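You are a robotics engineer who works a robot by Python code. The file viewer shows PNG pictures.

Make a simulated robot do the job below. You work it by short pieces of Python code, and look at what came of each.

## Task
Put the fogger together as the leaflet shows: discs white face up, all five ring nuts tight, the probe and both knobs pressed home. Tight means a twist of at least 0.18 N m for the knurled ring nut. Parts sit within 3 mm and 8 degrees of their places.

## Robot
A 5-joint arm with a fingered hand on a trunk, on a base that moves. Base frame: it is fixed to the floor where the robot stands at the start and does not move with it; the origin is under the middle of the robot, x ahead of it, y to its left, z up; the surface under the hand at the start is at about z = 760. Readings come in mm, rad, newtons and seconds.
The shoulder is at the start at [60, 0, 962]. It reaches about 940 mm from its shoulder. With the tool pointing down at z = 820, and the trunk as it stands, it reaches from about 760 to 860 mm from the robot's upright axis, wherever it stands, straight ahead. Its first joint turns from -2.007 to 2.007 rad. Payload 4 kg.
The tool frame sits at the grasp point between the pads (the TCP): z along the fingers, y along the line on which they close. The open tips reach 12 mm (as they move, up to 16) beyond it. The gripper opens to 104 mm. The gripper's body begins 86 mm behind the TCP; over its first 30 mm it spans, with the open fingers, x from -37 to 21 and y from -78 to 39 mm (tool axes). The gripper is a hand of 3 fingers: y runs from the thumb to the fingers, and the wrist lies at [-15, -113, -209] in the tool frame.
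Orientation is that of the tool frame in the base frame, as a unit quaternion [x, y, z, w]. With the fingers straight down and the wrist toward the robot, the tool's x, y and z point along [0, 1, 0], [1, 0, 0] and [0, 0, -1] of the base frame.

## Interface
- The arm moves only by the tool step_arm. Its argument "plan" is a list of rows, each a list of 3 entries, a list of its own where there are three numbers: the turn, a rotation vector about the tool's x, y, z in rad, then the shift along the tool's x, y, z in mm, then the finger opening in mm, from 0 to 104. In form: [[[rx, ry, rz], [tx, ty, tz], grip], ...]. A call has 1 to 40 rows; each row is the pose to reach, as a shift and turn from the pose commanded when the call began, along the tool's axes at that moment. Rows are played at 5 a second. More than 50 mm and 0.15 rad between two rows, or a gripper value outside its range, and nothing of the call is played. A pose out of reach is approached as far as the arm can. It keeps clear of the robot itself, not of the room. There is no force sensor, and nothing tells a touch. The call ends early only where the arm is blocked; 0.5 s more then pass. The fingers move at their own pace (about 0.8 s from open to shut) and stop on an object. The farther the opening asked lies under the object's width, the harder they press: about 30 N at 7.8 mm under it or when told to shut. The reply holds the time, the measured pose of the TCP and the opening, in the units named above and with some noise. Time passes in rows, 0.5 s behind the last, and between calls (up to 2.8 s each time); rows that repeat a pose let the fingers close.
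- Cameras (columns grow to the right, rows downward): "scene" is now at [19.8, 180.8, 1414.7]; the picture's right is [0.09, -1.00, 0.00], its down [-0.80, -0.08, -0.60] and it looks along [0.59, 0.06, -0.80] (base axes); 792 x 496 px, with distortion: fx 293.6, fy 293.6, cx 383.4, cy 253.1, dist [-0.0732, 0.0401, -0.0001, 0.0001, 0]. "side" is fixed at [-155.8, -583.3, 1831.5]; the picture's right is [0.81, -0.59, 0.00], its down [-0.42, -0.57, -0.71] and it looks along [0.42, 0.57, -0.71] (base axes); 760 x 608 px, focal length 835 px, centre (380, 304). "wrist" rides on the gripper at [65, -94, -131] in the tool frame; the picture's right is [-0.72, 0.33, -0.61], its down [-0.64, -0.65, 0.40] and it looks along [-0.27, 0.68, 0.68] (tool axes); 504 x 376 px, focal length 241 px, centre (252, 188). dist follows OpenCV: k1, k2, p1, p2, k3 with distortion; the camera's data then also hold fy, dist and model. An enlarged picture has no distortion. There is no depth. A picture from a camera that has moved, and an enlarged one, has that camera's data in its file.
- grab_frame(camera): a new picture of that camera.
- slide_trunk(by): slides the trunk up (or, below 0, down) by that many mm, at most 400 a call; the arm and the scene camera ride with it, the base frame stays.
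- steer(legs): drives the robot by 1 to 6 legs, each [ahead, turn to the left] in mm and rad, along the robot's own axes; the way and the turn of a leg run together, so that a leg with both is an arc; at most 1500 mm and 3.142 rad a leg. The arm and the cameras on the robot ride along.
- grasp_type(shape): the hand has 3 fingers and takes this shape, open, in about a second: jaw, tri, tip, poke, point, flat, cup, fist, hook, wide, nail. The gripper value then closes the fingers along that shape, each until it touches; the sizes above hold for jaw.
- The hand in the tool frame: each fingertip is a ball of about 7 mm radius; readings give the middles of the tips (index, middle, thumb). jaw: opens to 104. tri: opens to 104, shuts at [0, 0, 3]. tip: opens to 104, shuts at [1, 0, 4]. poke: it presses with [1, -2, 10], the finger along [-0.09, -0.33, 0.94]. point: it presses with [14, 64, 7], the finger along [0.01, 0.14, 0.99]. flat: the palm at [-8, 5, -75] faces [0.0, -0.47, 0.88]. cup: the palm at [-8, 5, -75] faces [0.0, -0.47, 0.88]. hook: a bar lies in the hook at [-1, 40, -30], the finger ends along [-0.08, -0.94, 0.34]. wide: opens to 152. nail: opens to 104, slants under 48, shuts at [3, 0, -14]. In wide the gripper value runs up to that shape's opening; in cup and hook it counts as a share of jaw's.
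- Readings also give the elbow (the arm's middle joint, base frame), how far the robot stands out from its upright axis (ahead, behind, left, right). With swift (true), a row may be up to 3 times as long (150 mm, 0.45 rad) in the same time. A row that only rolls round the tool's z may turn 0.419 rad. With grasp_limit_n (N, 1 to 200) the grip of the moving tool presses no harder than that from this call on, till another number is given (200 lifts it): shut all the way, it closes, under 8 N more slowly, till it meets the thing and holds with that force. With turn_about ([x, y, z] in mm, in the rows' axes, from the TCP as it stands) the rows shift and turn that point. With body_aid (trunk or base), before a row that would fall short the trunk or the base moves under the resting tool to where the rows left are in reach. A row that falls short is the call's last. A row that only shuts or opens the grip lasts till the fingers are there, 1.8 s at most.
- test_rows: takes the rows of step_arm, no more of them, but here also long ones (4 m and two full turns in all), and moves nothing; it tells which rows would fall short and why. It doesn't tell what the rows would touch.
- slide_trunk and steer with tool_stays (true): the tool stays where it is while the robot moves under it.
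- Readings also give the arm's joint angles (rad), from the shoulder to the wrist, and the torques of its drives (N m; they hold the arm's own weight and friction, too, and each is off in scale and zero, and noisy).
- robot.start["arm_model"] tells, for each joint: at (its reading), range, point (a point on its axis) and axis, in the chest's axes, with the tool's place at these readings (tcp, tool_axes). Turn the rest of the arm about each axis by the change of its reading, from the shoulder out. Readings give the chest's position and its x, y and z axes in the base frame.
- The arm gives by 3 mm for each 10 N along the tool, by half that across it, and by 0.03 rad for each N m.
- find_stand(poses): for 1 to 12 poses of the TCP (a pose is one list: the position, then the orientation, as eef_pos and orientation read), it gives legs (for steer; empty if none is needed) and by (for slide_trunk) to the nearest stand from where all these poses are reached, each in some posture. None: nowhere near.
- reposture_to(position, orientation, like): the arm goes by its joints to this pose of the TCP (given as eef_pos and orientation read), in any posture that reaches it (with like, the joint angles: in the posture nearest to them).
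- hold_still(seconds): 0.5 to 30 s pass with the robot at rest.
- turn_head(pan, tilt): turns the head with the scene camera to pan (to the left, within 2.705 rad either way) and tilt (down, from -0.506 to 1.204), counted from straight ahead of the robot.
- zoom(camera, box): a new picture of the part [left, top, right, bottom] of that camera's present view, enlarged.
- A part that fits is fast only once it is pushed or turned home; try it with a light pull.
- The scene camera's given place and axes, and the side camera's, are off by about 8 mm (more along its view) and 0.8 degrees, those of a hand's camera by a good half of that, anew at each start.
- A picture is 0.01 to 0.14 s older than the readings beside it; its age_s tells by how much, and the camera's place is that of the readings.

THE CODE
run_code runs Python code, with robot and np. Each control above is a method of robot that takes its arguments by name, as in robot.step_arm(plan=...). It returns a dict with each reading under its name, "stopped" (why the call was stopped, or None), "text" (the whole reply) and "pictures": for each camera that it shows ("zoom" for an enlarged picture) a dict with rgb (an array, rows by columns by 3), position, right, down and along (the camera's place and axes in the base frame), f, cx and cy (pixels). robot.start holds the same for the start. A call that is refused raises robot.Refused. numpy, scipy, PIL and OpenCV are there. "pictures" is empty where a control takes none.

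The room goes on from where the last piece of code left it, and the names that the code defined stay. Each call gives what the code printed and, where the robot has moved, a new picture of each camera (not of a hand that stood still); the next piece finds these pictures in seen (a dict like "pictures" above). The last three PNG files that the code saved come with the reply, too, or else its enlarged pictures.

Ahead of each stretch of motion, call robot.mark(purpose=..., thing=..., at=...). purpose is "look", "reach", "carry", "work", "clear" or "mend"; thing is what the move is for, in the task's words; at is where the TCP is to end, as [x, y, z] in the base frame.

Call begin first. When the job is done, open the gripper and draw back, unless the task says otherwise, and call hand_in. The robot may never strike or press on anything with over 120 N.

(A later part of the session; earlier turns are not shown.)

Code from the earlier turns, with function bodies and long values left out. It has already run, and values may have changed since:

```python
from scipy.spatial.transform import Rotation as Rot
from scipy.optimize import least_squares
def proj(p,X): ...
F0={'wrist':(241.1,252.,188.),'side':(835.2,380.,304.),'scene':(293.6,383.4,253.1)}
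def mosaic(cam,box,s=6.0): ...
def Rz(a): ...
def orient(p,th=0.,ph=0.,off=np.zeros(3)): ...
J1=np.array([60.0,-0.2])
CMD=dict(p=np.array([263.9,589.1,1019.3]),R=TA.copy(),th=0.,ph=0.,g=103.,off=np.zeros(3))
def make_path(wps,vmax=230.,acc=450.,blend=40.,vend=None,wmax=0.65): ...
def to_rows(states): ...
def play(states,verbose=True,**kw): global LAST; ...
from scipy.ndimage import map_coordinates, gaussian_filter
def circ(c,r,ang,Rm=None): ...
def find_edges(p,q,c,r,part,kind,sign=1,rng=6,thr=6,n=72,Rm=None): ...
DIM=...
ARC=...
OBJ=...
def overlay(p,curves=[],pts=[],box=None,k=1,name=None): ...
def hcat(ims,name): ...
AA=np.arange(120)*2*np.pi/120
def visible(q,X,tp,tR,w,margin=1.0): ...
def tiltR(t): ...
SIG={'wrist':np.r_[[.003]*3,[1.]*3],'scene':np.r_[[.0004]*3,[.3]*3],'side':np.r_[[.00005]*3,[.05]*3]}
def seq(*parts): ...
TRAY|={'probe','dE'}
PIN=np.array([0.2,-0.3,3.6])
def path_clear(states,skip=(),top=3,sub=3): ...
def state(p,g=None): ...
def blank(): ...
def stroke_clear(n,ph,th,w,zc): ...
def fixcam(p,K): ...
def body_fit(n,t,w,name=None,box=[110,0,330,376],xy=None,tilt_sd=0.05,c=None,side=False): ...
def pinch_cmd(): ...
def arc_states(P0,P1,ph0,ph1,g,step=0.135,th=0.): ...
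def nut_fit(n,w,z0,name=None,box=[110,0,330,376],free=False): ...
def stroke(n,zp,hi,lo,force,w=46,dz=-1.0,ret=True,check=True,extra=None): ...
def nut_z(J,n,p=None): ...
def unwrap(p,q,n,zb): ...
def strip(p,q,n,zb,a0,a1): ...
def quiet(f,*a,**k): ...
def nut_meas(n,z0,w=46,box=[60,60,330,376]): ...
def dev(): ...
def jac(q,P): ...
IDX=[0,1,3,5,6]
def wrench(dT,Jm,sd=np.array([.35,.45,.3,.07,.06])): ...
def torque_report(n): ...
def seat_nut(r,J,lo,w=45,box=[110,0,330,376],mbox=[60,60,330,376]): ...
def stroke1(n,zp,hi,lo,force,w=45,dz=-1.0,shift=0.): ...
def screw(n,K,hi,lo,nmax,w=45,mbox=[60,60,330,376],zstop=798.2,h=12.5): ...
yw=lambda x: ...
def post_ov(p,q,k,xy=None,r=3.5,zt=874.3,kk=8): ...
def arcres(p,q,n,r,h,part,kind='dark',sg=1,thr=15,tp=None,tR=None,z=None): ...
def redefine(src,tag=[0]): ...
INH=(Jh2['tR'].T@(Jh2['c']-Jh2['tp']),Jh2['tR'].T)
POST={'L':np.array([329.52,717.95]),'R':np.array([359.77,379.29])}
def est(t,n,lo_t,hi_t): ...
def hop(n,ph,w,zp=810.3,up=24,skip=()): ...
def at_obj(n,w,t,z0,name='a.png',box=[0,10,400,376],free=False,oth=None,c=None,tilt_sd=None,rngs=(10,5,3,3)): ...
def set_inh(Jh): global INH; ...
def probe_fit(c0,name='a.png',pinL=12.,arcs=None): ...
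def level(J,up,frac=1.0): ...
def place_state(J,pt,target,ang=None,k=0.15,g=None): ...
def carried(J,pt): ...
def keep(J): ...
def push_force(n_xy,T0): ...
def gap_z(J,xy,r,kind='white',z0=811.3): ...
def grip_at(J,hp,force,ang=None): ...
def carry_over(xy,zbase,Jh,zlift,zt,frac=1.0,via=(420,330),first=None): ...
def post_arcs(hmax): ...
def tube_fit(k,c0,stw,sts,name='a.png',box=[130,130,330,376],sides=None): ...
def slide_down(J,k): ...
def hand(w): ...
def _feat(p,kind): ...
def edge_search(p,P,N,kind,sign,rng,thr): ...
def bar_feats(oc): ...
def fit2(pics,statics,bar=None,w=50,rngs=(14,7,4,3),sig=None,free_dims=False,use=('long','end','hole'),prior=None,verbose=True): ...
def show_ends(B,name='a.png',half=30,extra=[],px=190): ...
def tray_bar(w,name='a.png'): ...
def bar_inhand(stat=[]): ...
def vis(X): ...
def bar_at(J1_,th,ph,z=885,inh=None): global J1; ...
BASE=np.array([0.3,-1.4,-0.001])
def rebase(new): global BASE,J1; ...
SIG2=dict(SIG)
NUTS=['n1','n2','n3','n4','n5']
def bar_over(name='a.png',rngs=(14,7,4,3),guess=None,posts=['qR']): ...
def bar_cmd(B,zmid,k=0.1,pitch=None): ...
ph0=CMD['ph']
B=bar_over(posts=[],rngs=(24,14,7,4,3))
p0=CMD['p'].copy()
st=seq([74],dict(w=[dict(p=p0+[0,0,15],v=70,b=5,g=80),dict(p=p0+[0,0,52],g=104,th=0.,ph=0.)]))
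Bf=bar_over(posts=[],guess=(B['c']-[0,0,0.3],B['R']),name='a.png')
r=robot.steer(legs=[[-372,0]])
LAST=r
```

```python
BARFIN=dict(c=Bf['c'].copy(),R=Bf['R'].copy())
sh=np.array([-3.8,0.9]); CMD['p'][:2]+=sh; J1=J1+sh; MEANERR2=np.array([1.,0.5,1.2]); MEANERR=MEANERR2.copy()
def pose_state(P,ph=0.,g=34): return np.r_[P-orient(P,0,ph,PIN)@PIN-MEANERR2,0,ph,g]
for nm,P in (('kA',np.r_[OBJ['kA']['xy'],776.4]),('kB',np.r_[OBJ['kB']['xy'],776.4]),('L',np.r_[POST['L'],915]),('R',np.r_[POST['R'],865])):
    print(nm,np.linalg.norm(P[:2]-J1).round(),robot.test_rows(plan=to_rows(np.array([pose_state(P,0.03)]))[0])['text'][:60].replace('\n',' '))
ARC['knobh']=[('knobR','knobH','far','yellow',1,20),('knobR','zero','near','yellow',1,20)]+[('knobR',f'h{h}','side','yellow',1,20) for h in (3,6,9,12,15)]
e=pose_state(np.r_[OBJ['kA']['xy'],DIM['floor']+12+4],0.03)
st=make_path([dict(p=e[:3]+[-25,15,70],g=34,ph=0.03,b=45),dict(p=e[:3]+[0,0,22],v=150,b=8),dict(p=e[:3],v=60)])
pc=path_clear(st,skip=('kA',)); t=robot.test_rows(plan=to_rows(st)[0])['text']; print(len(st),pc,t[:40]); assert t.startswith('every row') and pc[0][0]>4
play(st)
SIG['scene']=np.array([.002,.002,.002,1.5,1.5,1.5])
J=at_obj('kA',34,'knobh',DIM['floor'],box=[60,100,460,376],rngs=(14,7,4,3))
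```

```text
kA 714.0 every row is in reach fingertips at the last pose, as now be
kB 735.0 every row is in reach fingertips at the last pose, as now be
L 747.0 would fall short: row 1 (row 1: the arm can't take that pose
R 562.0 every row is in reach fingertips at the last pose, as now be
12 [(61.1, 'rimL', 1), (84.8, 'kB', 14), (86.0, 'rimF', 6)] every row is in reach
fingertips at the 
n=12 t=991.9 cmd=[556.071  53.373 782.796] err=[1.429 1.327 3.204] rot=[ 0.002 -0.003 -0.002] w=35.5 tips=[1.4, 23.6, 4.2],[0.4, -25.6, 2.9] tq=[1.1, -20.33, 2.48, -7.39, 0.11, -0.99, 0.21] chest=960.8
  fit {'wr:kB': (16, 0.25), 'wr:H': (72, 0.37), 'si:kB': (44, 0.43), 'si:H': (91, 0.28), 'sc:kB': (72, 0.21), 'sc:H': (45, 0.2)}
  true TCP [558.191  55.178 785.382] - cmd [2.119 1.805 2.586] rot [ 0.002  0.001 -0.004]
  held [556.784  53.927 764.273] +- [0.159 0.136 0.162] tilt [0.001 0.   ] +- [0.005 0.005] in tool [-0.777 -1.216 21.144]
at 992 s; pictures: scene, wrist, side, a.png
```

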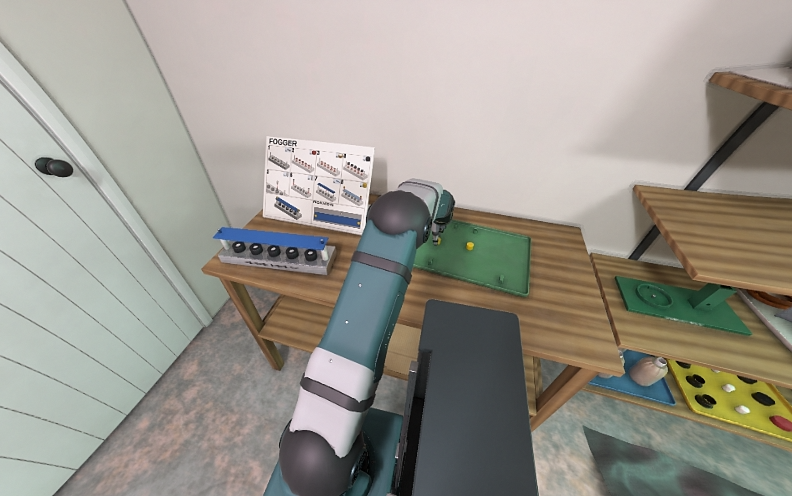

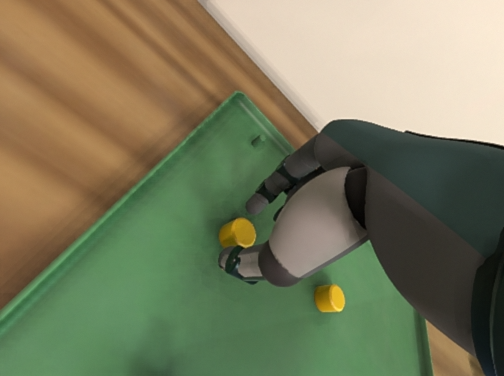

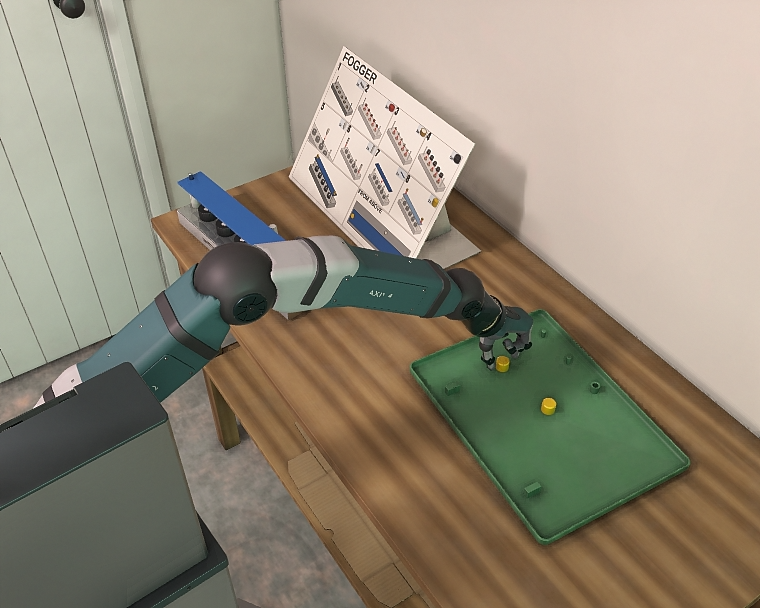

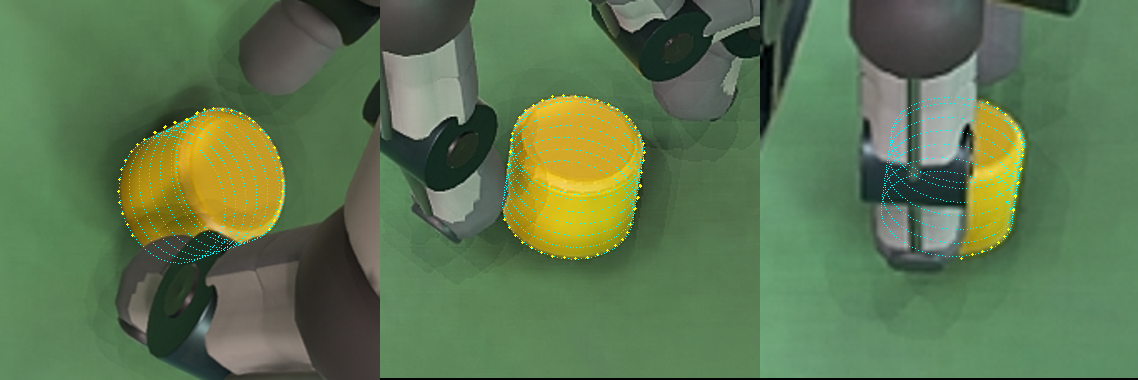

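```python
print(robot.test_rows(plan=to_rows(np.array([pose_state(np.r_[POST['L'],915],0.03)]))[0])['text'])
eL=pose_state(np.r_[POST['L'],865],0.03); p0=CMD['p']
st=make_path([dict(p=[p0[0],p0[1],860],v=150,b=40),dict(p=[420,330,915],b=90),dict(p=[eL[0],eL[1],915],b=14),dict(p=eL[:3],v=50)])
print(len(st),robot.test_rows(plan=to_rows(st)[0])['text']); blank()
```

```text
every row is in reach
fingertips at the last pose, as now bent (base frame): [[343.0, 738.0, 913.0], [333.0, 712.0, 965.0], [313.0, 699.0, 915.0]]
25 every row is in reach
fingertips at the last pose, as now bent (base frame): [[343.0, 738.0, 863.0], [333.0, 712.0, 915.0], [313.0, 699.0, 865.0]]
at 992 s; pictures: scene, wrist, side, a.png
```

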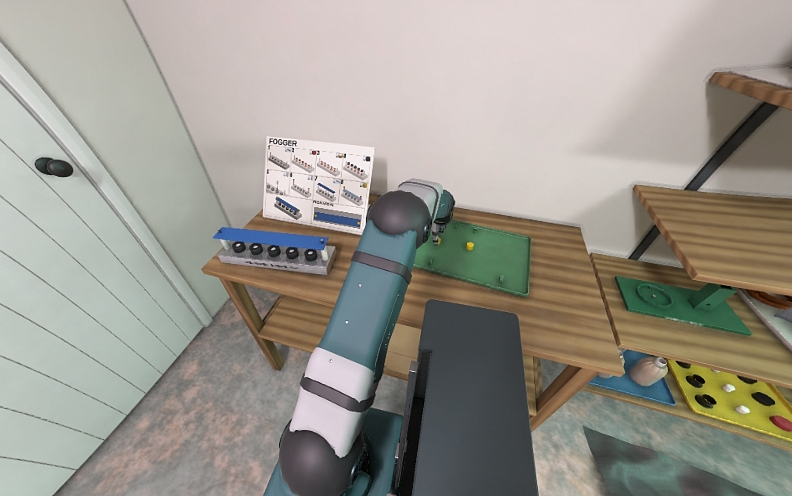

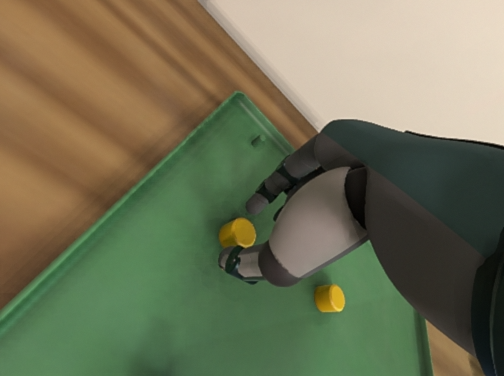

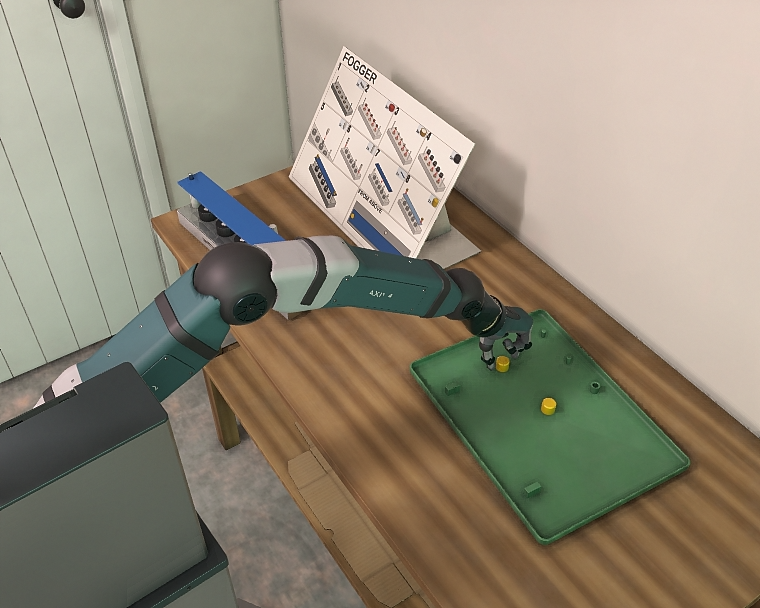

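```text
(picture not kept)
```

```python
MEANERR2=np.array([1.6,1.2,2.0]); MEANERR=MEANERR2.copy(); OBJ['kA']['xy']=J['c'][:2].copy()
grip_at(J,12.3,16,(np.radians(-1.5),CMD['ph'])); Jh=at_obj('kA',20,'knobh',DIM['floor'],free=True,box=[60,100,460,376]); set_inh(Jh)
```

```text
n=2 t=993.8 cmd=[554.972  52.125 777.714] err=[2.228 2.475 2.486] rot=[ 0.002 -0.003 -0.002] w=19.0 tips=[1.3, 15.9, 2.6],[0.7, -15.1, 2.7] tq=[0.33, -20.9, 3.22, -7.7, 0.01, -0.96, 0.16] chest=960.8
  fit {'wr:kB': (18, 0.2), 'wr:H': (61, 0.46), 'si:kB': (45, 0.43), 'si:H': (65, 0.34), 'sc:kB': (72, 0.22), 'sc:H': (39, 0.19)}
  true TCP [557.876  54.52  779.152] - cmd [2.904 2.395 1.438] rot [ 0.001 -0.001 -0.008]
  held [558.755  54.25  765.635] +- [0.308 0.199 0.287] tilt [ 0.004 -0.005] +- [0.014 0.018] in tool [ 0.246  0.564 13.535]
  grip: lateral -0.26 along 0.86 height 9.91 tilt [ 0.204 -0.311]
at 994 s; pictures: scene, wrist, side, a.png
```

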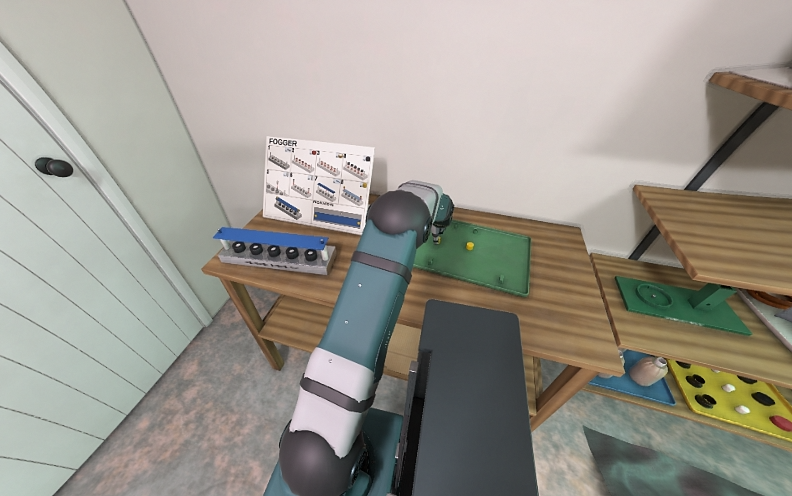

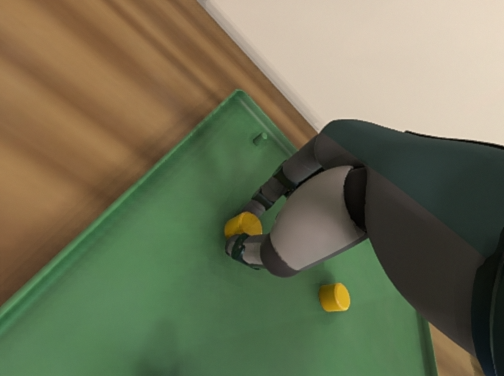

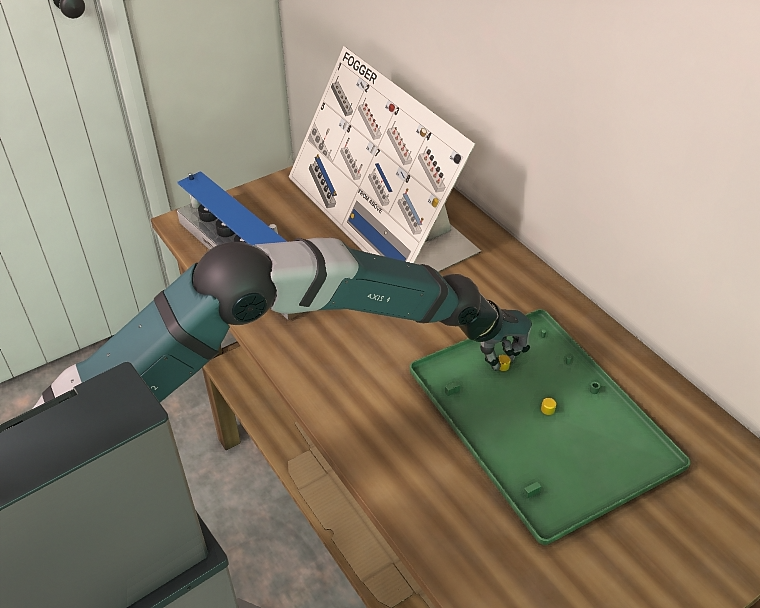

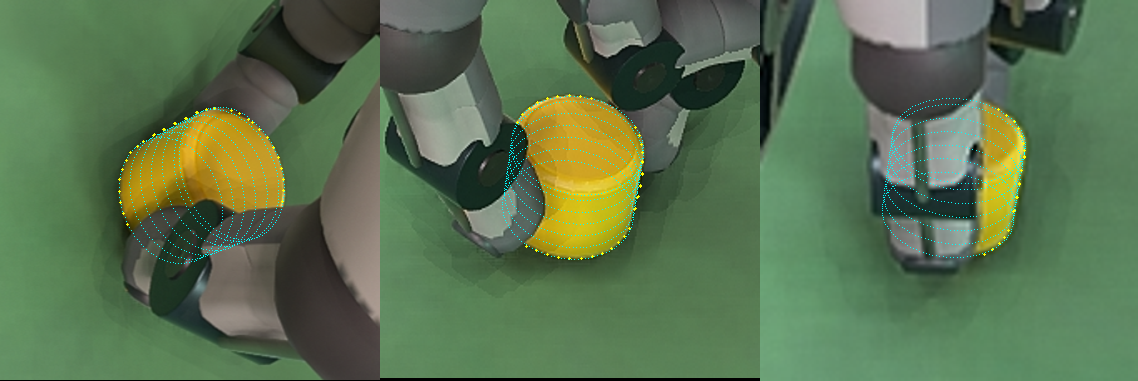

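```python
TRAY.discard('kA'); p0=CMD['p']
def knob_path(k,Jh,via):
    ang=level(Jh,tiltR(Jh['tilt'])[:,2],0.5); T=np.r_[POST[k],882.5]-MEANERR2; e=T-orient(T,ang[0],ang[1],INH[0])@INH[0]; p0=CMD['p']
    return make_path([dict(p=p0+[0,0,12],v=70,b=3),dict(p=[p0[0],p0[1],850],v=150,b=40),dict(p=via,b=90,th=ang[0],ph=ang[1]),dict(p=[e[0],e[1],915],b=14),dict(p=e,v=50)]),e
st,e=knob_path('L',Jh,[420,330,920]); t=robot.test_rows(plan=to_rows(st)[0])['text']; assert t.startswith('every row'),t
robot.mark(purpose='carry',thing='knob',at=[float(e[0]),float(e[1]),876.0])
play(st)
def fit_held(pics,Q,t,c0,tp,tR,w,rngs=(10,5,3,3),tilt_sd=0.04,prior=None):
    x=np.r_[c0,0,0]
    for rng in rngs:
        ED=[]; Rm=tiltR(x[3:])
        for i,(p,q) in enumerate(zip(pics,Q)):
            sc=max(p['f']/F0['wrist'][0]/4,0.6) if p['cam']=='wrist' else 0.5
            for r_,h,part,kind,sg,thr in ARC[t]:
                e=find_edges(p,q,x[:3]+Rm[:,2]*DIM[h],DIM[r_],part,kind,sg,max(rng*sc,2.5),thr,Rm=Rm)
                if len(e['ang'])<3: continue
                ok=visible(q,circ(x[:3]+Rm[:,2]*DIM[h],DIM[r_],e['ang'],Rm),tp,tR,w)
                if ok.sum()>=3: ED.append((i,DIM[r_],DIM[h],e['ang'][ok],e['E'][ok],e['N'][ok]))
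        fs=max(rng/5,0.6)
        def rs(x,raw=False):
            Rm=tiltR(x[3:]); r=np.concatenate([np.sum((proj(Q[i],circ(x[:3]+Rm[:,2]*h,r_,a,Rm))-E)*N,1) for i,r_,h,a,E,N in ED])
            if raw: return r
            return np.r_[np.sign(r)*fs*np.sqrt(np.log1p((r/fs)**2))/1.5,x[3:]/tilt_sd,(x[:3]-c0)/3]
        s=least_squares(rs,x,x_scale='jac',max_nfev=15); x=s.x
    sd=np.sqrt(np.diag(np.linalg.inv(s.jac.T@s.jac))); print('  held',x[:3],'+-',sd[:3],'tilt',np.degrees(x[3:]),'n',[sum(len(e[3]) for e in ED if e[0]==i) for i in range(len(pics))],'res',np.median(np.abs(rs(x,True))).round(2),'in tool',tR.T@(x[:3]-tp))
    return x,ED
def knob_fit(k,name='a.png',scene=None,wbox=[40,40,400,376],posts=True):
    pics=[mosaic('wrist',wbox,s=4),mosaic('side',[160,150,335,305],s=6)]+([mosaic('scene',scene,s=6)] if scene else [])
    pri=lambda c,R,tp,tR: np.r_[(c-BARFIN['c'])/0.05,Rot.from_matrix(R@BARFIN['R'].T).as_rotvec()/0.0003]
    K=fit2(pics,dict(wrist=NUTS,side=NUTS,scene=NUTS),bar=(BARFIN['c'],BARFIN['R']),w=20,sig=SIG2,prior=pri,rngs=(20,10,5,3),use=('long','end'))
    x,ED=fit_held(pics,K['Q'],'knobh',K['tp']+K['tR']@INH[0],K['tp'],K['tR'],20)
    K['c']=x[:3]; K['tilt']=x[3:]; Rm=tiltR(x[3:]); K['up']=Rm[:,2]; ims=[]
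    for i,(p,q) in enumerate(zip(pics,K['Q'])):
        ctr=0.5*(K['c']+np.r_[POST[k],872]); m=proj(q,ctr); hh=27*p['f']/((ctr-q['position'])@q['along'])
        cv=[(proj(q,circ(K['c'],11,AA,Rm)),'cyan'),(proj(q,circ(np.r_[POST[k],875.3],3.05,AA)),'red'),(proj(q,circ(np.r_[POST[k],862.0],11,AA)),'lime')]
        ims.append(overlay(p,cv,[(e[4],'white') for e in ED if e[0]==i]+[(E,'yellow') for j,n,f,E,N in K['ED'] if j==i],box=(m[0]-hh,m[1]-hh,m[0]+hh,m[1]+hh),k=270/hh))
    hcat(ims,name); print('  knob off post',K['c'][:2]-POST[k],'base z',K['c'][2].round(2)); return K
J=knob_fit('L')
```

```text
n=22 t=998.8 cmd=[327.221 716.177 894.019] err=[-2.221  1.123 -0.219] rot=[ 0.002 -0.    -0.005] w=19.0 tips=[1.3, 15.9, 2.6],[0.7, -14.1, 1.9] tq=[0.46, -21.2, 2.73, -7.65, -0.04, -0.94, 0.19] chest=962.0
  fit {'wr:n1': (35, 0.15), 'wr:n2': (11, 0.1), 'wr:long1': (12, 0.22), 'wr:end1': (8, 0.23), 'wr:long-1': (8, 0.03), 'si:n1': (29, 0.05), 'si:n2': (29, 0.11), 'si:n3': (27, 0.05), 'si:n4': (27, 0.06), 'si:n5': (29, 0.09), 'si:long1': (48, 0.12), 'si:end1': (9, 0.15), 'si:long-1': (48, 0.05), 'si:end-1': (14, 0.15)}
  true TCP [326.632 717.734 893.989] - cmd [-0.588  1.557 -0.03 ] rot [-0.001  0.    -0.004]
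  bar [345.16  548.06  862.111] +- [0.043 0.047 0.046] yaw 95.08 pitch 0.07 roll -0.13 +- [0.016 0.017 0.016] in tool [-119.018 -122.119   32.713] dims 
  held [326.719 718.205 881.389] +- [0.248 0.235 0.183] tilt [-0.043 -0.427] n [56, 48] res 0.4 in tool [ 0.628  0.115 12.593]
  knob off post [-2.801  0.255] base z 881.39
at 999 s; pictures: scene, wrist, side, a.png
```

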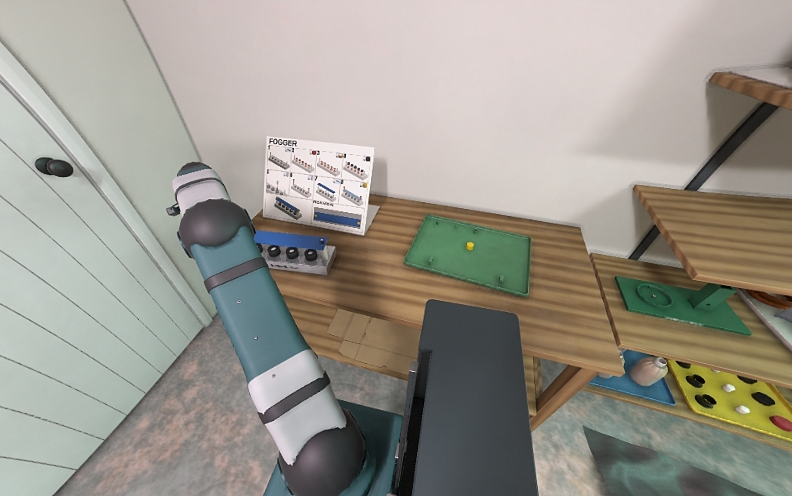

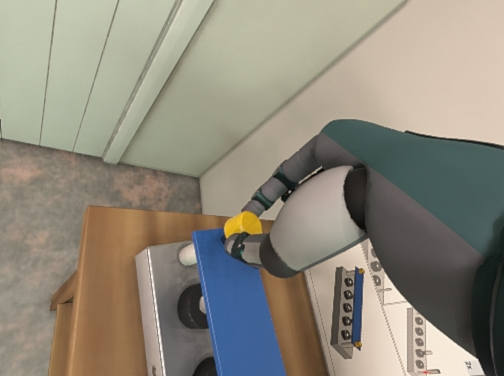

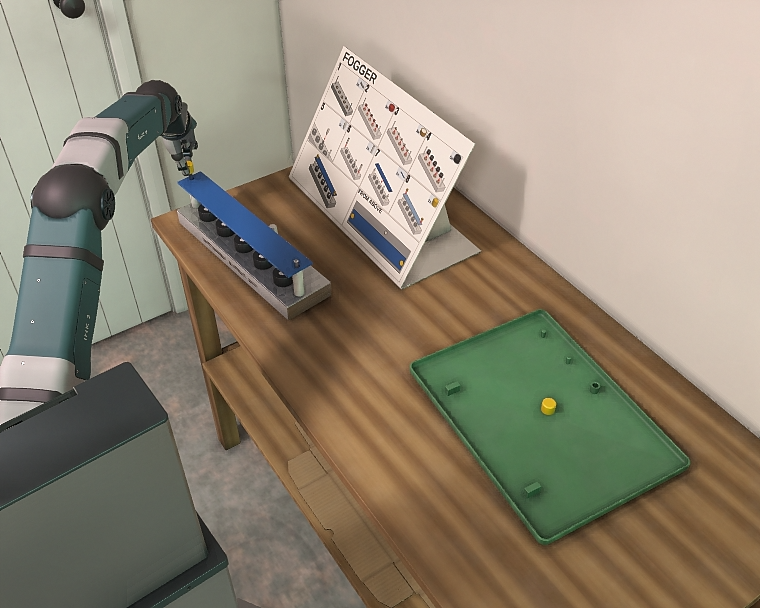

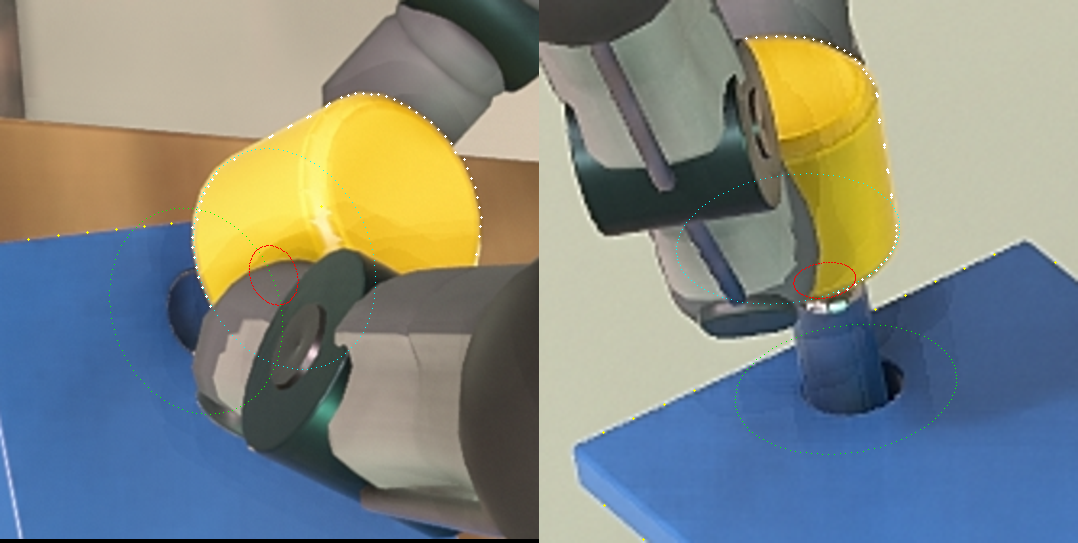

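```python
_feat2=_feat
def _feat(p,kind):
    if kind=='yel':
        if '_yel' not in p:
            a=p['rgb'].astype(np.float32); p['_yel']=gaussian_filter(0.5*(a[...,0]+a[...,1])-a[...,2],0.8)
        return p['_yel']
    return _feat2(p,kind)
ARC['knoby']=[(r_,h,part,'yel',1,20) for r_,h,part,k_,s_,t_ in ARC['knobh']]
for Rk in (10.9,11.0,11.1):
    DIM['knobR']=Rk; print(Rk); x,ED=fit_held(J['pics'],J['Q'],'knoby',J['c'],J['tp'],J['tR'],20); x,ED=fit_held(J['pics'],J['Q'],'knobh',J['c'],J['tp'],J['tR'],20)
DIM['knobR']=11.0; blank()
```

```text
10.9
  held [326.911 718.513 881.036] +- [0.21  0.168 0.152] tilt [ 0.278 -0.237] n [63, 49] res 0.31 in tool [ 0.68   0.466 12.953]
  held [326.89  718.42  881.202] +- [0.248 0.238 0.183] tilt [ 0.183 -0.466] n [57, 49] res 0.55 in tool [ 0.633  0.385 12.787]
11.0
  held [326.696 718.29  881.218] +- [0.209 0.167 0.155] tilt [-0.021  0.263] n [63, 48] res 0.31 in tool [ 0.703  0.163 12.762]
  held [326.702 718.184 881.41 ] +- [0.246 0.237 0.184] tilt [-0.1   -0.401] n [55, 48] res 0.39 in tool [ 0.626  0.089 12.571]
11.1
  held [326.472 718.06  881.402] +- [0.205 0.165 0.157] tilt [-0.286  0.622] n [61, 48] res 0.32 in tool [ 0.73  -0.152 12.569]
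  held [326.501 717.992 881.586] +- [0.242 0.233 0.182] tilt [-0.258  0.003] n [54, 48] res 0.34 in tool [ 0.659 -0.183 12.387]
at 999 s; pictures: a.png
```

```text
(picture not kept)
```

```python
ARC['knobh']=ARC['knoby']; J=quiet(knob_fit,'L'); set_inh(J); MEANERR2=np.array([0.2,1.2,0.8])
s=place_state(J,J['c'],np.r_[POST['L'],876.8],k=0.15); play(np.array([np.r_[s[:2],0.5*(s[2]+CMD['p'][2]),s[3:]],s]))
J=knob_fit('L'); T0=LAST['joint torques']
```

```text
grip: lateral 0.20 along 0.47 height 9.17 tilt [-0.027  0.242]
n=2 t=999.7 cmd=[329.913 715.886 889.486] err=[0.087 1.514 0.814] rot=[ 0.001 -0.002 -0.006] w=19.0 tips=[1.3, 15.9, 2.6],[0.7, -14.1, 1.9] tq=[0.53, -21.16, 3.01, -7.93, 0.03, -0.98, 0.17] chest=962.0
  fit {'wr:n1': (35, 0.14), 'wr:n2': (11, 0.11), 'wr:long1': (12, 0.25), 'wr:end1': (8, 0.25), 'wr:long-1': (8, 0.05), 'si:n1': (29, 0.06), 'si:n2': (29, 0.12), 'si:n3': (27, 0.05), 'si:n4': (27, 0.07), 'si:n5': (29, 0.09), 'si:long1': (48, 0.11), 'si:end1': (8, 0.17), 'si:long-1': (48, 0.06), 'si:end-1': (14, 0.15)}
  true TCP [329.931 717.078 890.286] - cmd [0.018 1.192 0.8  ] rot [-0.    -0.001 -0.006]
  bar [345.164 548.062 862.115] +- [0.043 0.047 0.046] yaw 95.08 pitch 0.07 roll -0.13 +- [0.016 0.017 0.016] in tool [-116.27  -123.397   29.099] dims 
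  held [330.1   717.621 877.418] +- [0.227 0.158 0.162] tilt [-0.147 -0.169] n [63, 49] res 0.28 in tool [ 0.631  0.224 12.863]
  knob off post [ 0.58  -0.329] base z 877.42
at 1000 s; pictures: scene, wrist, side, a.png
```

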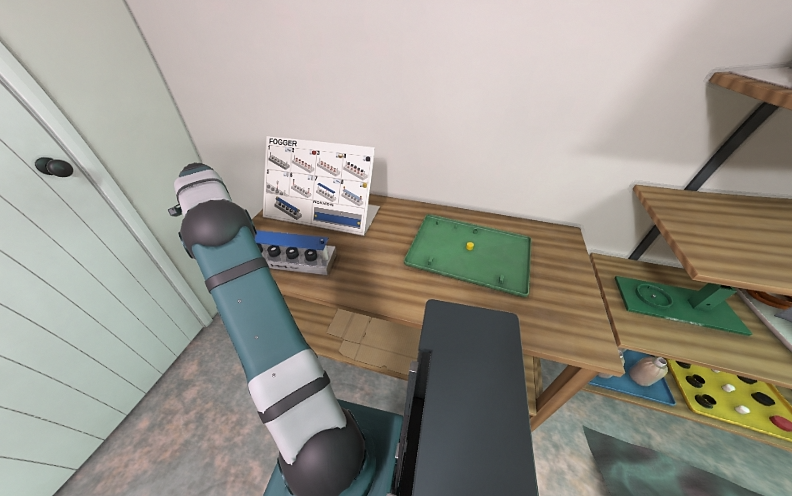

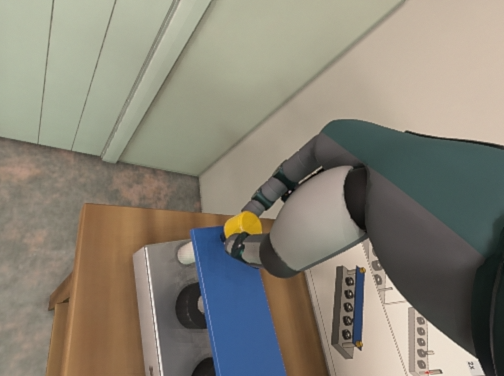

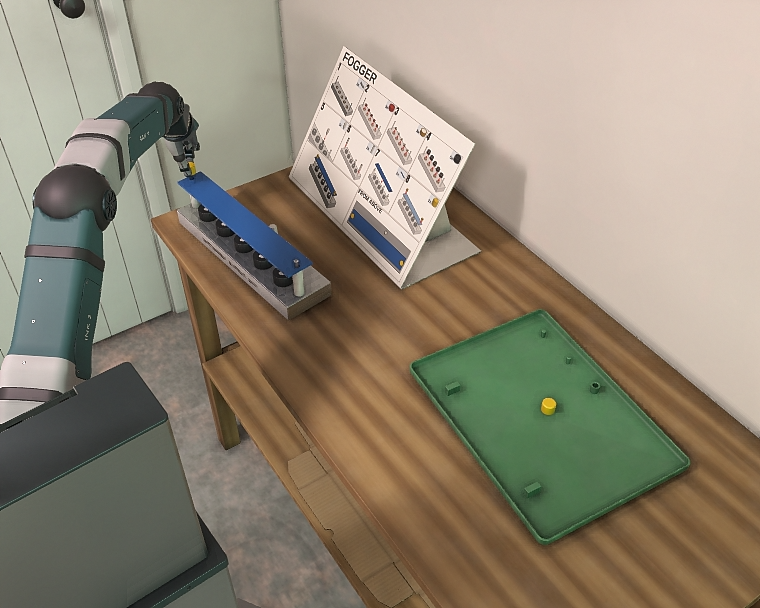

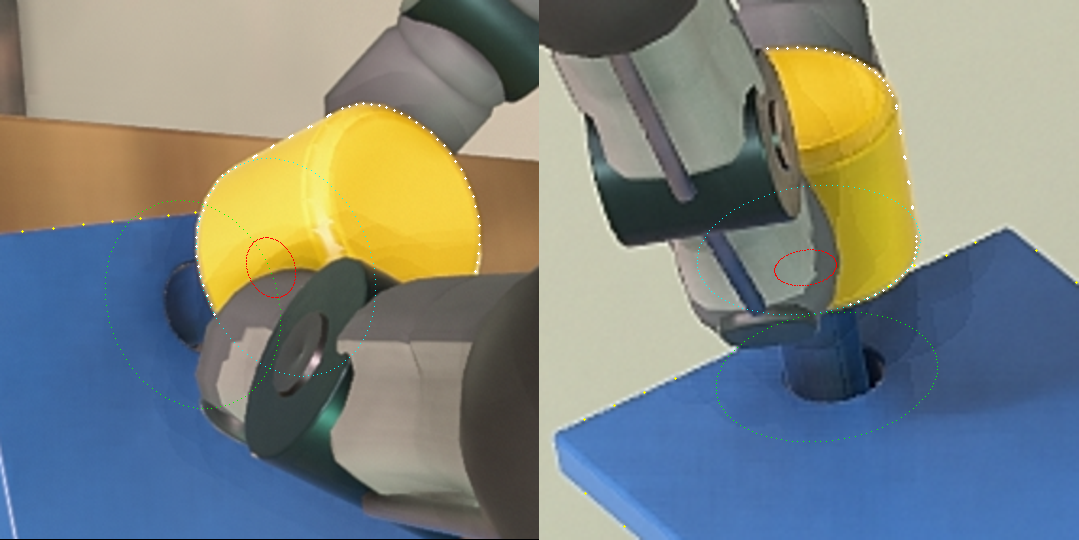

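```python
robot.mark(purpose='work',thing='knob',at=[float(CMD['p'][0]),float(CMD['p'][1]),874.5])
play(np.array([place_state(J,J['c'],np.r_[POST['L'],z],k=0.1) for z in (874.5,871.0)]))
J=knob_fit('L'); push_force(0,T0)
```

```text
n=2 t=1000.4 cmd=[329.315 716.214 883.068] err=[0.185 0.986 4.432] rot=[-0.001 -0.002 -0.005] w=19.0 tips=[1.3, 15.9, 2.6],[0.7, -14.1, 1.9] tq=[1.13, -17.79, 2.42, -6.64, -0.02, -0.67, 0.07] chest=962.1
  fit {'wr:n1': (35, 0.11), 'wr:n2': (10, 0.05), 'wr:long1': (12, 0.25), 'wr:end1': (7, 0.54), 'wr:long-1': (7, 0.08), 'si:n1': (29, 0.08), 'si:n2': (29, 0.13), 'si:n3': (27, 0.05), 'si:n4': (27, 0.06), 'si:n5': (29, 0.09), 'si:long1': (48, 0.13), 'si:end1': (5, 0.13), 'si:long-1': (48, 0.06), 'si:end-1': (14, 0.12)}
  true TCP [330.767 717.5   886.788] - cmd [1.452 1.286 3.719] rot [-0.001 -0.002 -0.004]
  bar [345.158 548.064 862.111] +- [0.044 0.047 0.046] yaw 95.08 pitch 0.07 roll -0.13 +- [0.016 0.017 0.016] in tool [-116.08  -124.054   25.706] dims 
  held [330.586 718.066 874.313] +- [0.221 0.148 0.159] tilt [0.71  0.985] n [63, 48] res 0.23 in tool [ 0.925  0.028 12.454]
  knob off post [1.066 0.116] base z 874.31
  force on the hand [ 1.931 -1.328  0.244] +- [0.762 1.168 0.319]
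at 1000 s; pictures: scene, wrist, side, a.png
```

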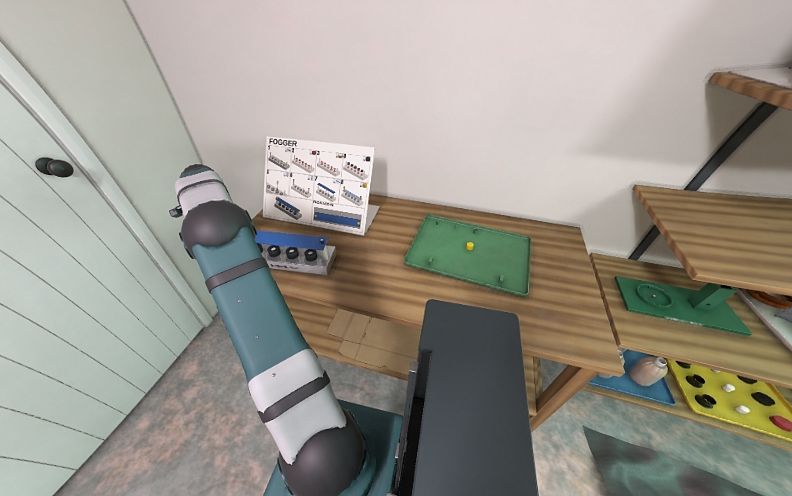

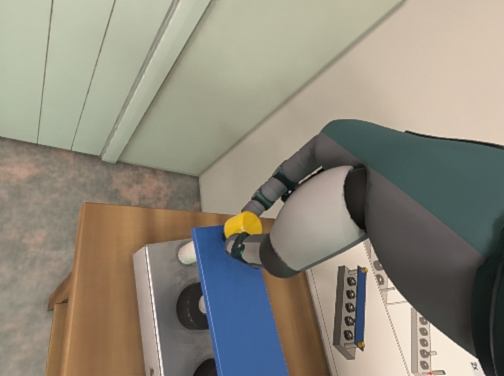

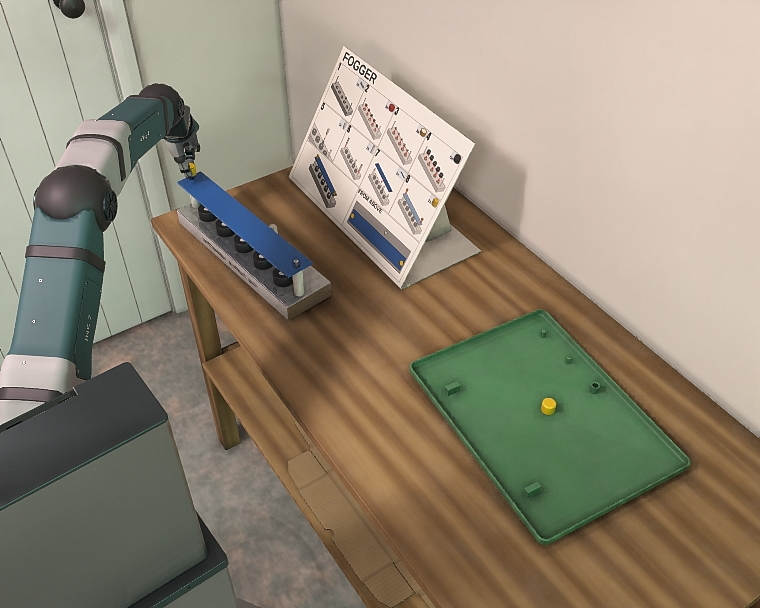

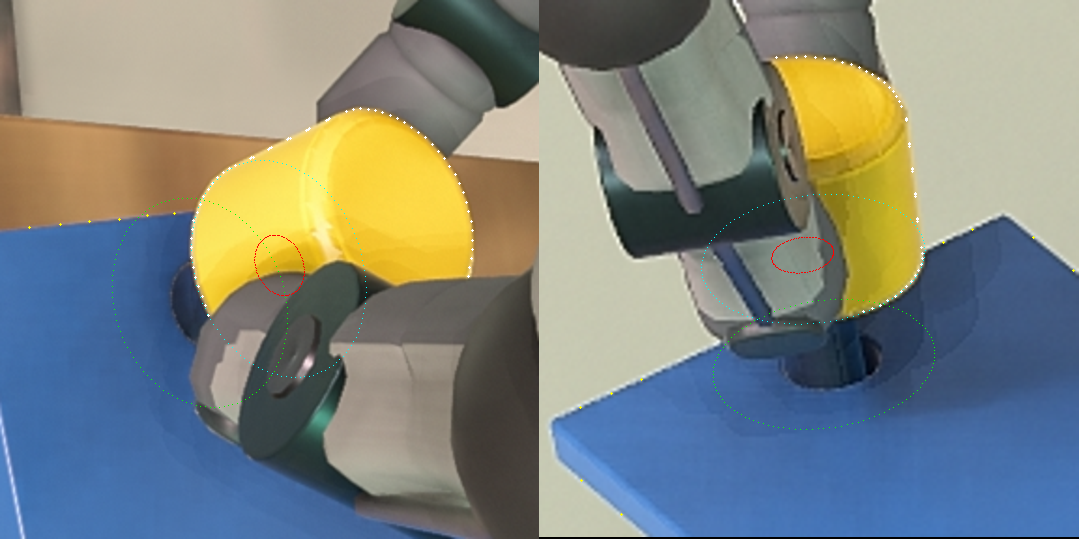

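```python
def push_force(_,T0):
    Rr=Rz(BASE[2]); P=Rr.T@(CMD['p']-np.r_[J1,0])+[60,0,0]
    dT=np.array(LAST['joint torques'])[IDX]-np.array(T0)[IDX]; x,sd=wrench(dT,jac(LAST['joint angles'],P)); F=Rr@x[:3]; print('  force on the hand',F); return F
push_force(0,T0)
p0=CMD['p'].copy()
play(np.array([state(p0+[-0.8,-0.1,0.6]),state(p0+[-1.5,-0.2,0.0])]))
J=knob_fit('L'); push_force(0,T0)
```

```text
force on the hand [-1.314 -0.194  4.1  ]
n=2 t=1001.1 cmd=[327.815 716.014 883.068] err=[0.185 1.686 0.732] rot=[ 0.002 -0.    -0.003] w=19.0 tips=[1.3, 15.9, 2.6],[0.7, -14.1, 1.9] tq=[0.6, -21.37, 2.66, -7.95, 0.0, -1.0, 0.22] chest=961.9
  fit {'wr:n1': (35, 0.12), 'wr:n2': (11, 0.12), 'wr:long1': (12, 0.22), 'wr:end1': (6, 0.44), 'wr:long-1': (7, 0.02), 'si:n1': (29, 0.07), 'si:n2': (29, 0.12), 'si:n3': (27, 0.05), 'si:n4': (27, 0.05), 'si:n5': (29, 0.1), 'si:long1': (48, 0.11), 'si:end1': (5, 0.12), 'si:long-1': (48, 0.07), 'si:end-1': (14, 0.14)}
  true TCP [329.595 717.224 884.322] - cmd [1.779 1.21  1.253] rot [ 0.    -0.001 -0.003]
  bar [345.164 548.062 862.114] +- [0.044 0.047 0.046] yaw 95.08 pitch 0.07 roll -0.13 +- [0.016 0.017 0.016] in tool [-116.804 -123.155   23.261] dims 
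  held [329.542 717.633 871.602] +- [0.213 0.155 0.155] tilt [-0.062  0.128] n [63, 48] res 0.25 in tool [ 0.722 -0.01  12.706]
  knob off post [ 0.022 -0.317] base z 871.6
  force on the hand [ 0.024  0.044 -0.2  ]
at 1001 s; pictures: scene, wrist, side, a.png
```

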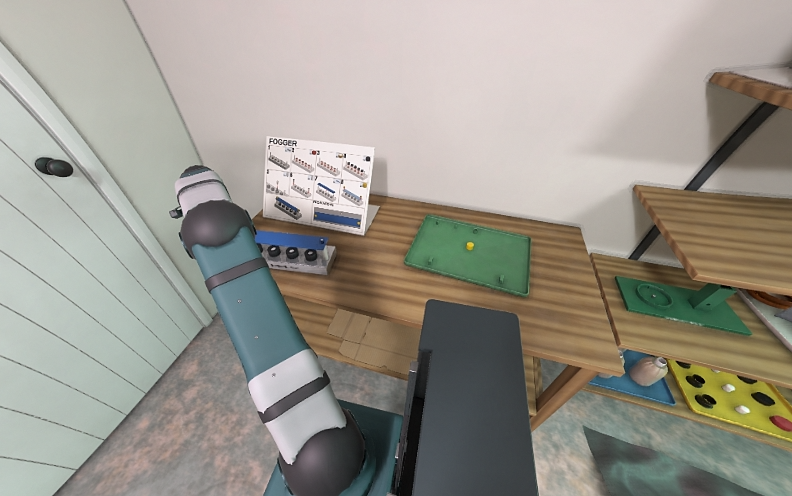

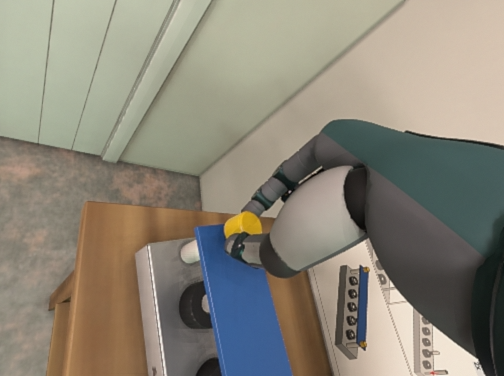

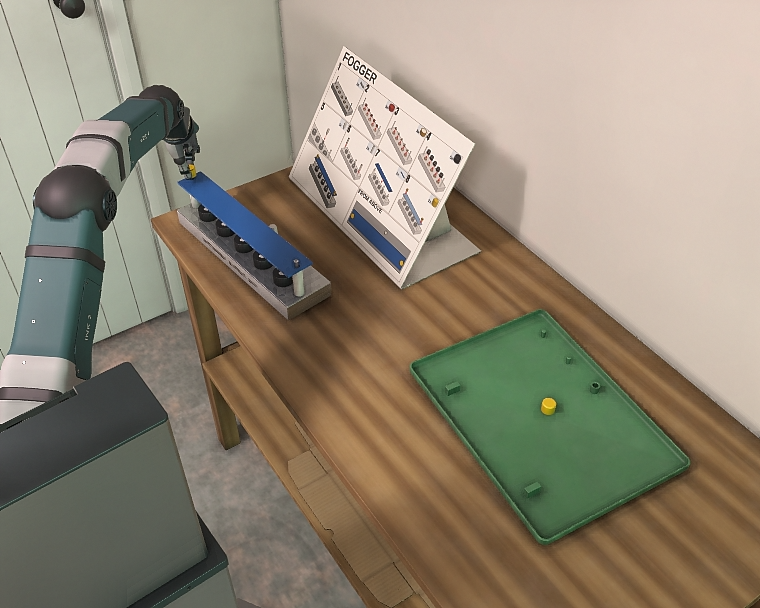

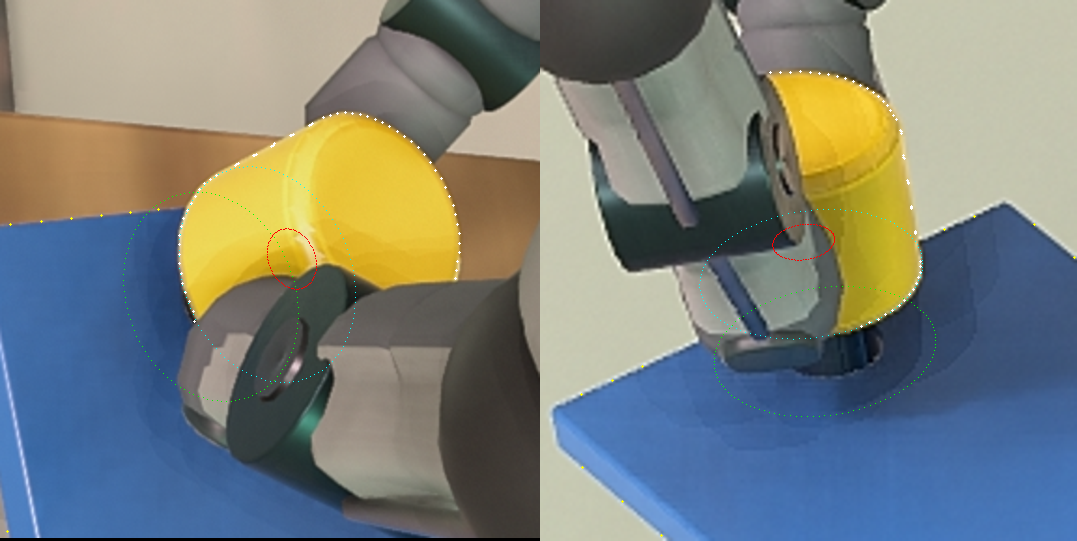

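```python
p0=CMD['p'].copy()+[0,0.2,0]
play(np.array([state(p0-[0,0,d]) for d in (3.5,7,10,13,16)]),grasp_limit_n=28)
J=knob_fit('L'); push_force(0,T0); print(LAST['fingertips'])
```

```text
n=5 t=1002.2 cmd=[327.815 716.214 867.068] err=[-0.315  0.286  6.732] rot=[-0.005 -0.    -0.001] w=17.1 tips=[0.4, 14.8, 2.8],[2.0, -13.5, 1.7] tq=[-0.93, -12.53, 3.27, -3.18, 0.01, 0.0, 0.29] chest=963.3
  fit {'wr:n1': (35, 0.14), 'wr:n2': (13, 0.16), 'wr:long1': (12, 0.23), 'wr:end1': (5, 0.24), 'wr:long-1': (6, 0.05), 'si:n1': (29, 0.06), 'si:n2': (29, 0.12), 'si:n3': (27, 0.05), 'si:n4': (27, 0.06), 'si:n5': (29, 0.09), 'si:long1': (48, 0.12), 'si:end1': (3, 0.1), 'si:long-1': (48, 0.06), 'si:end-1': (14, 0.14)}
  true TCP [329.14  717.044 875.532] - cmd [1.324 0.83  8.463] rot [-0.007 -0.001 -0.003]
  bar [345.161 548.058 862.112] +- [0.044 0.047 0.046] yaw 95.08 pitch 0.07 roll -0.13 +- [0.016 0.017 0.016] in tool [-117.35  -122.632   13.549] dims 
  held [329.225 717.467 863.761] +- [0.202 0.155 0.151] tilt [ 0.189 -0.829] n [59, 49] res 0.23 in tool [ 0.583  0.025 11.764]
  knob off post [-0.295 -0.483] base z 863.76
  force on the hand [ 0.379 -2.876 11.628]
[[0.4, 14.8, 2.8], [-9.3, -2.2, -58.9], [2.0, -13.5, 1.7]]
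at 1002 s; pictures: scene, wrist, side, a.png
```

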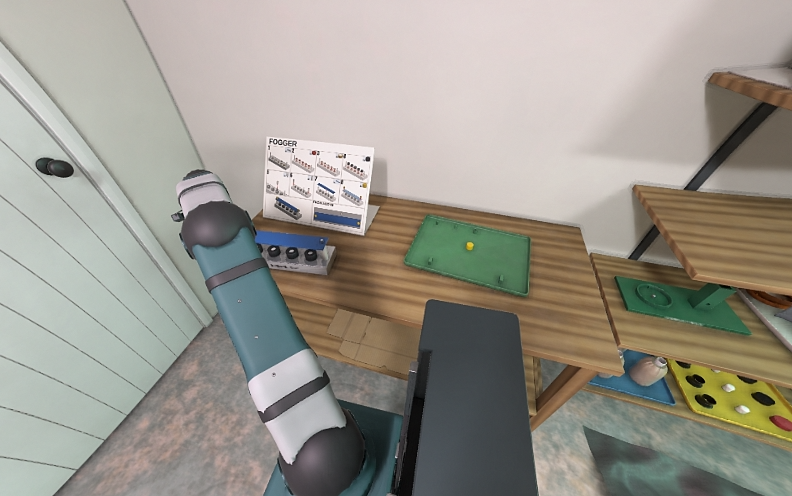

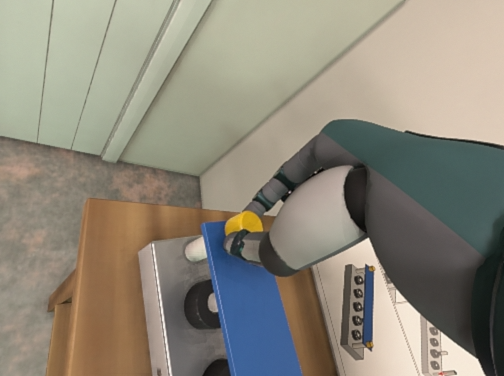

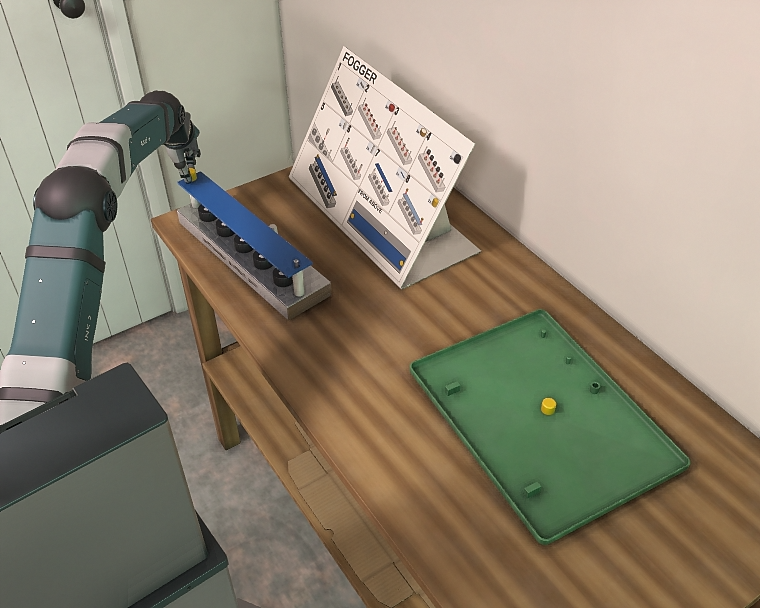

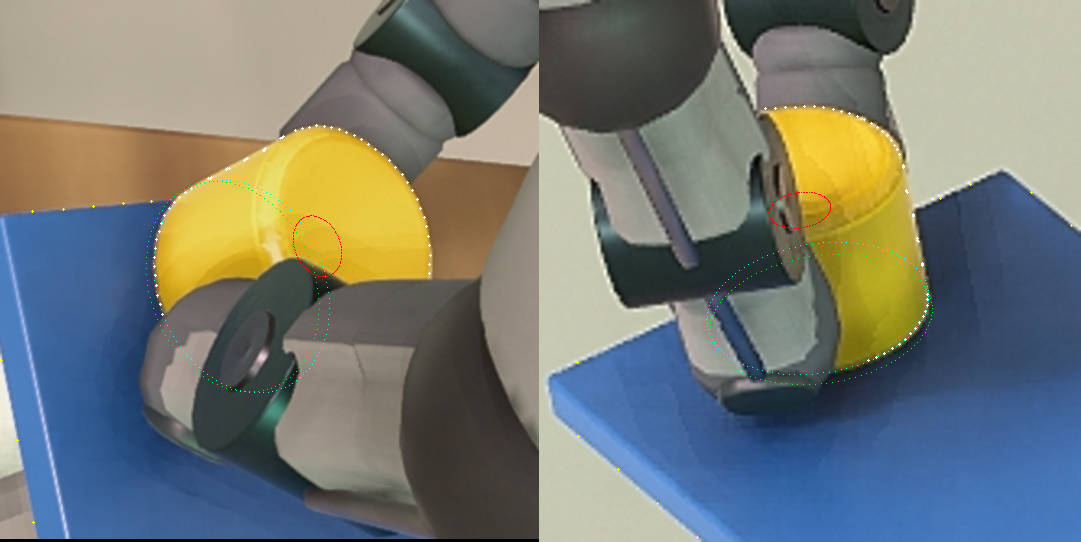

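```python
import inspect
print(CMD)
blank()
```

```text
{'p': array([327.815, 716.214, 867.068]), 'R': array([[-0.78 ,  0.625,  0.04 ],
       [ 0.625,  0.78 , -0.002],
       [-0.032,  0.024, -0.999]]), 'th': np.float64(-0.02368619487944832), 'ph': np.float64(0.032069871933227814), 'g': np.float64(0.0), 'off': array([0., 0., 0.])}
at 1002 s; pictures: a.png
```

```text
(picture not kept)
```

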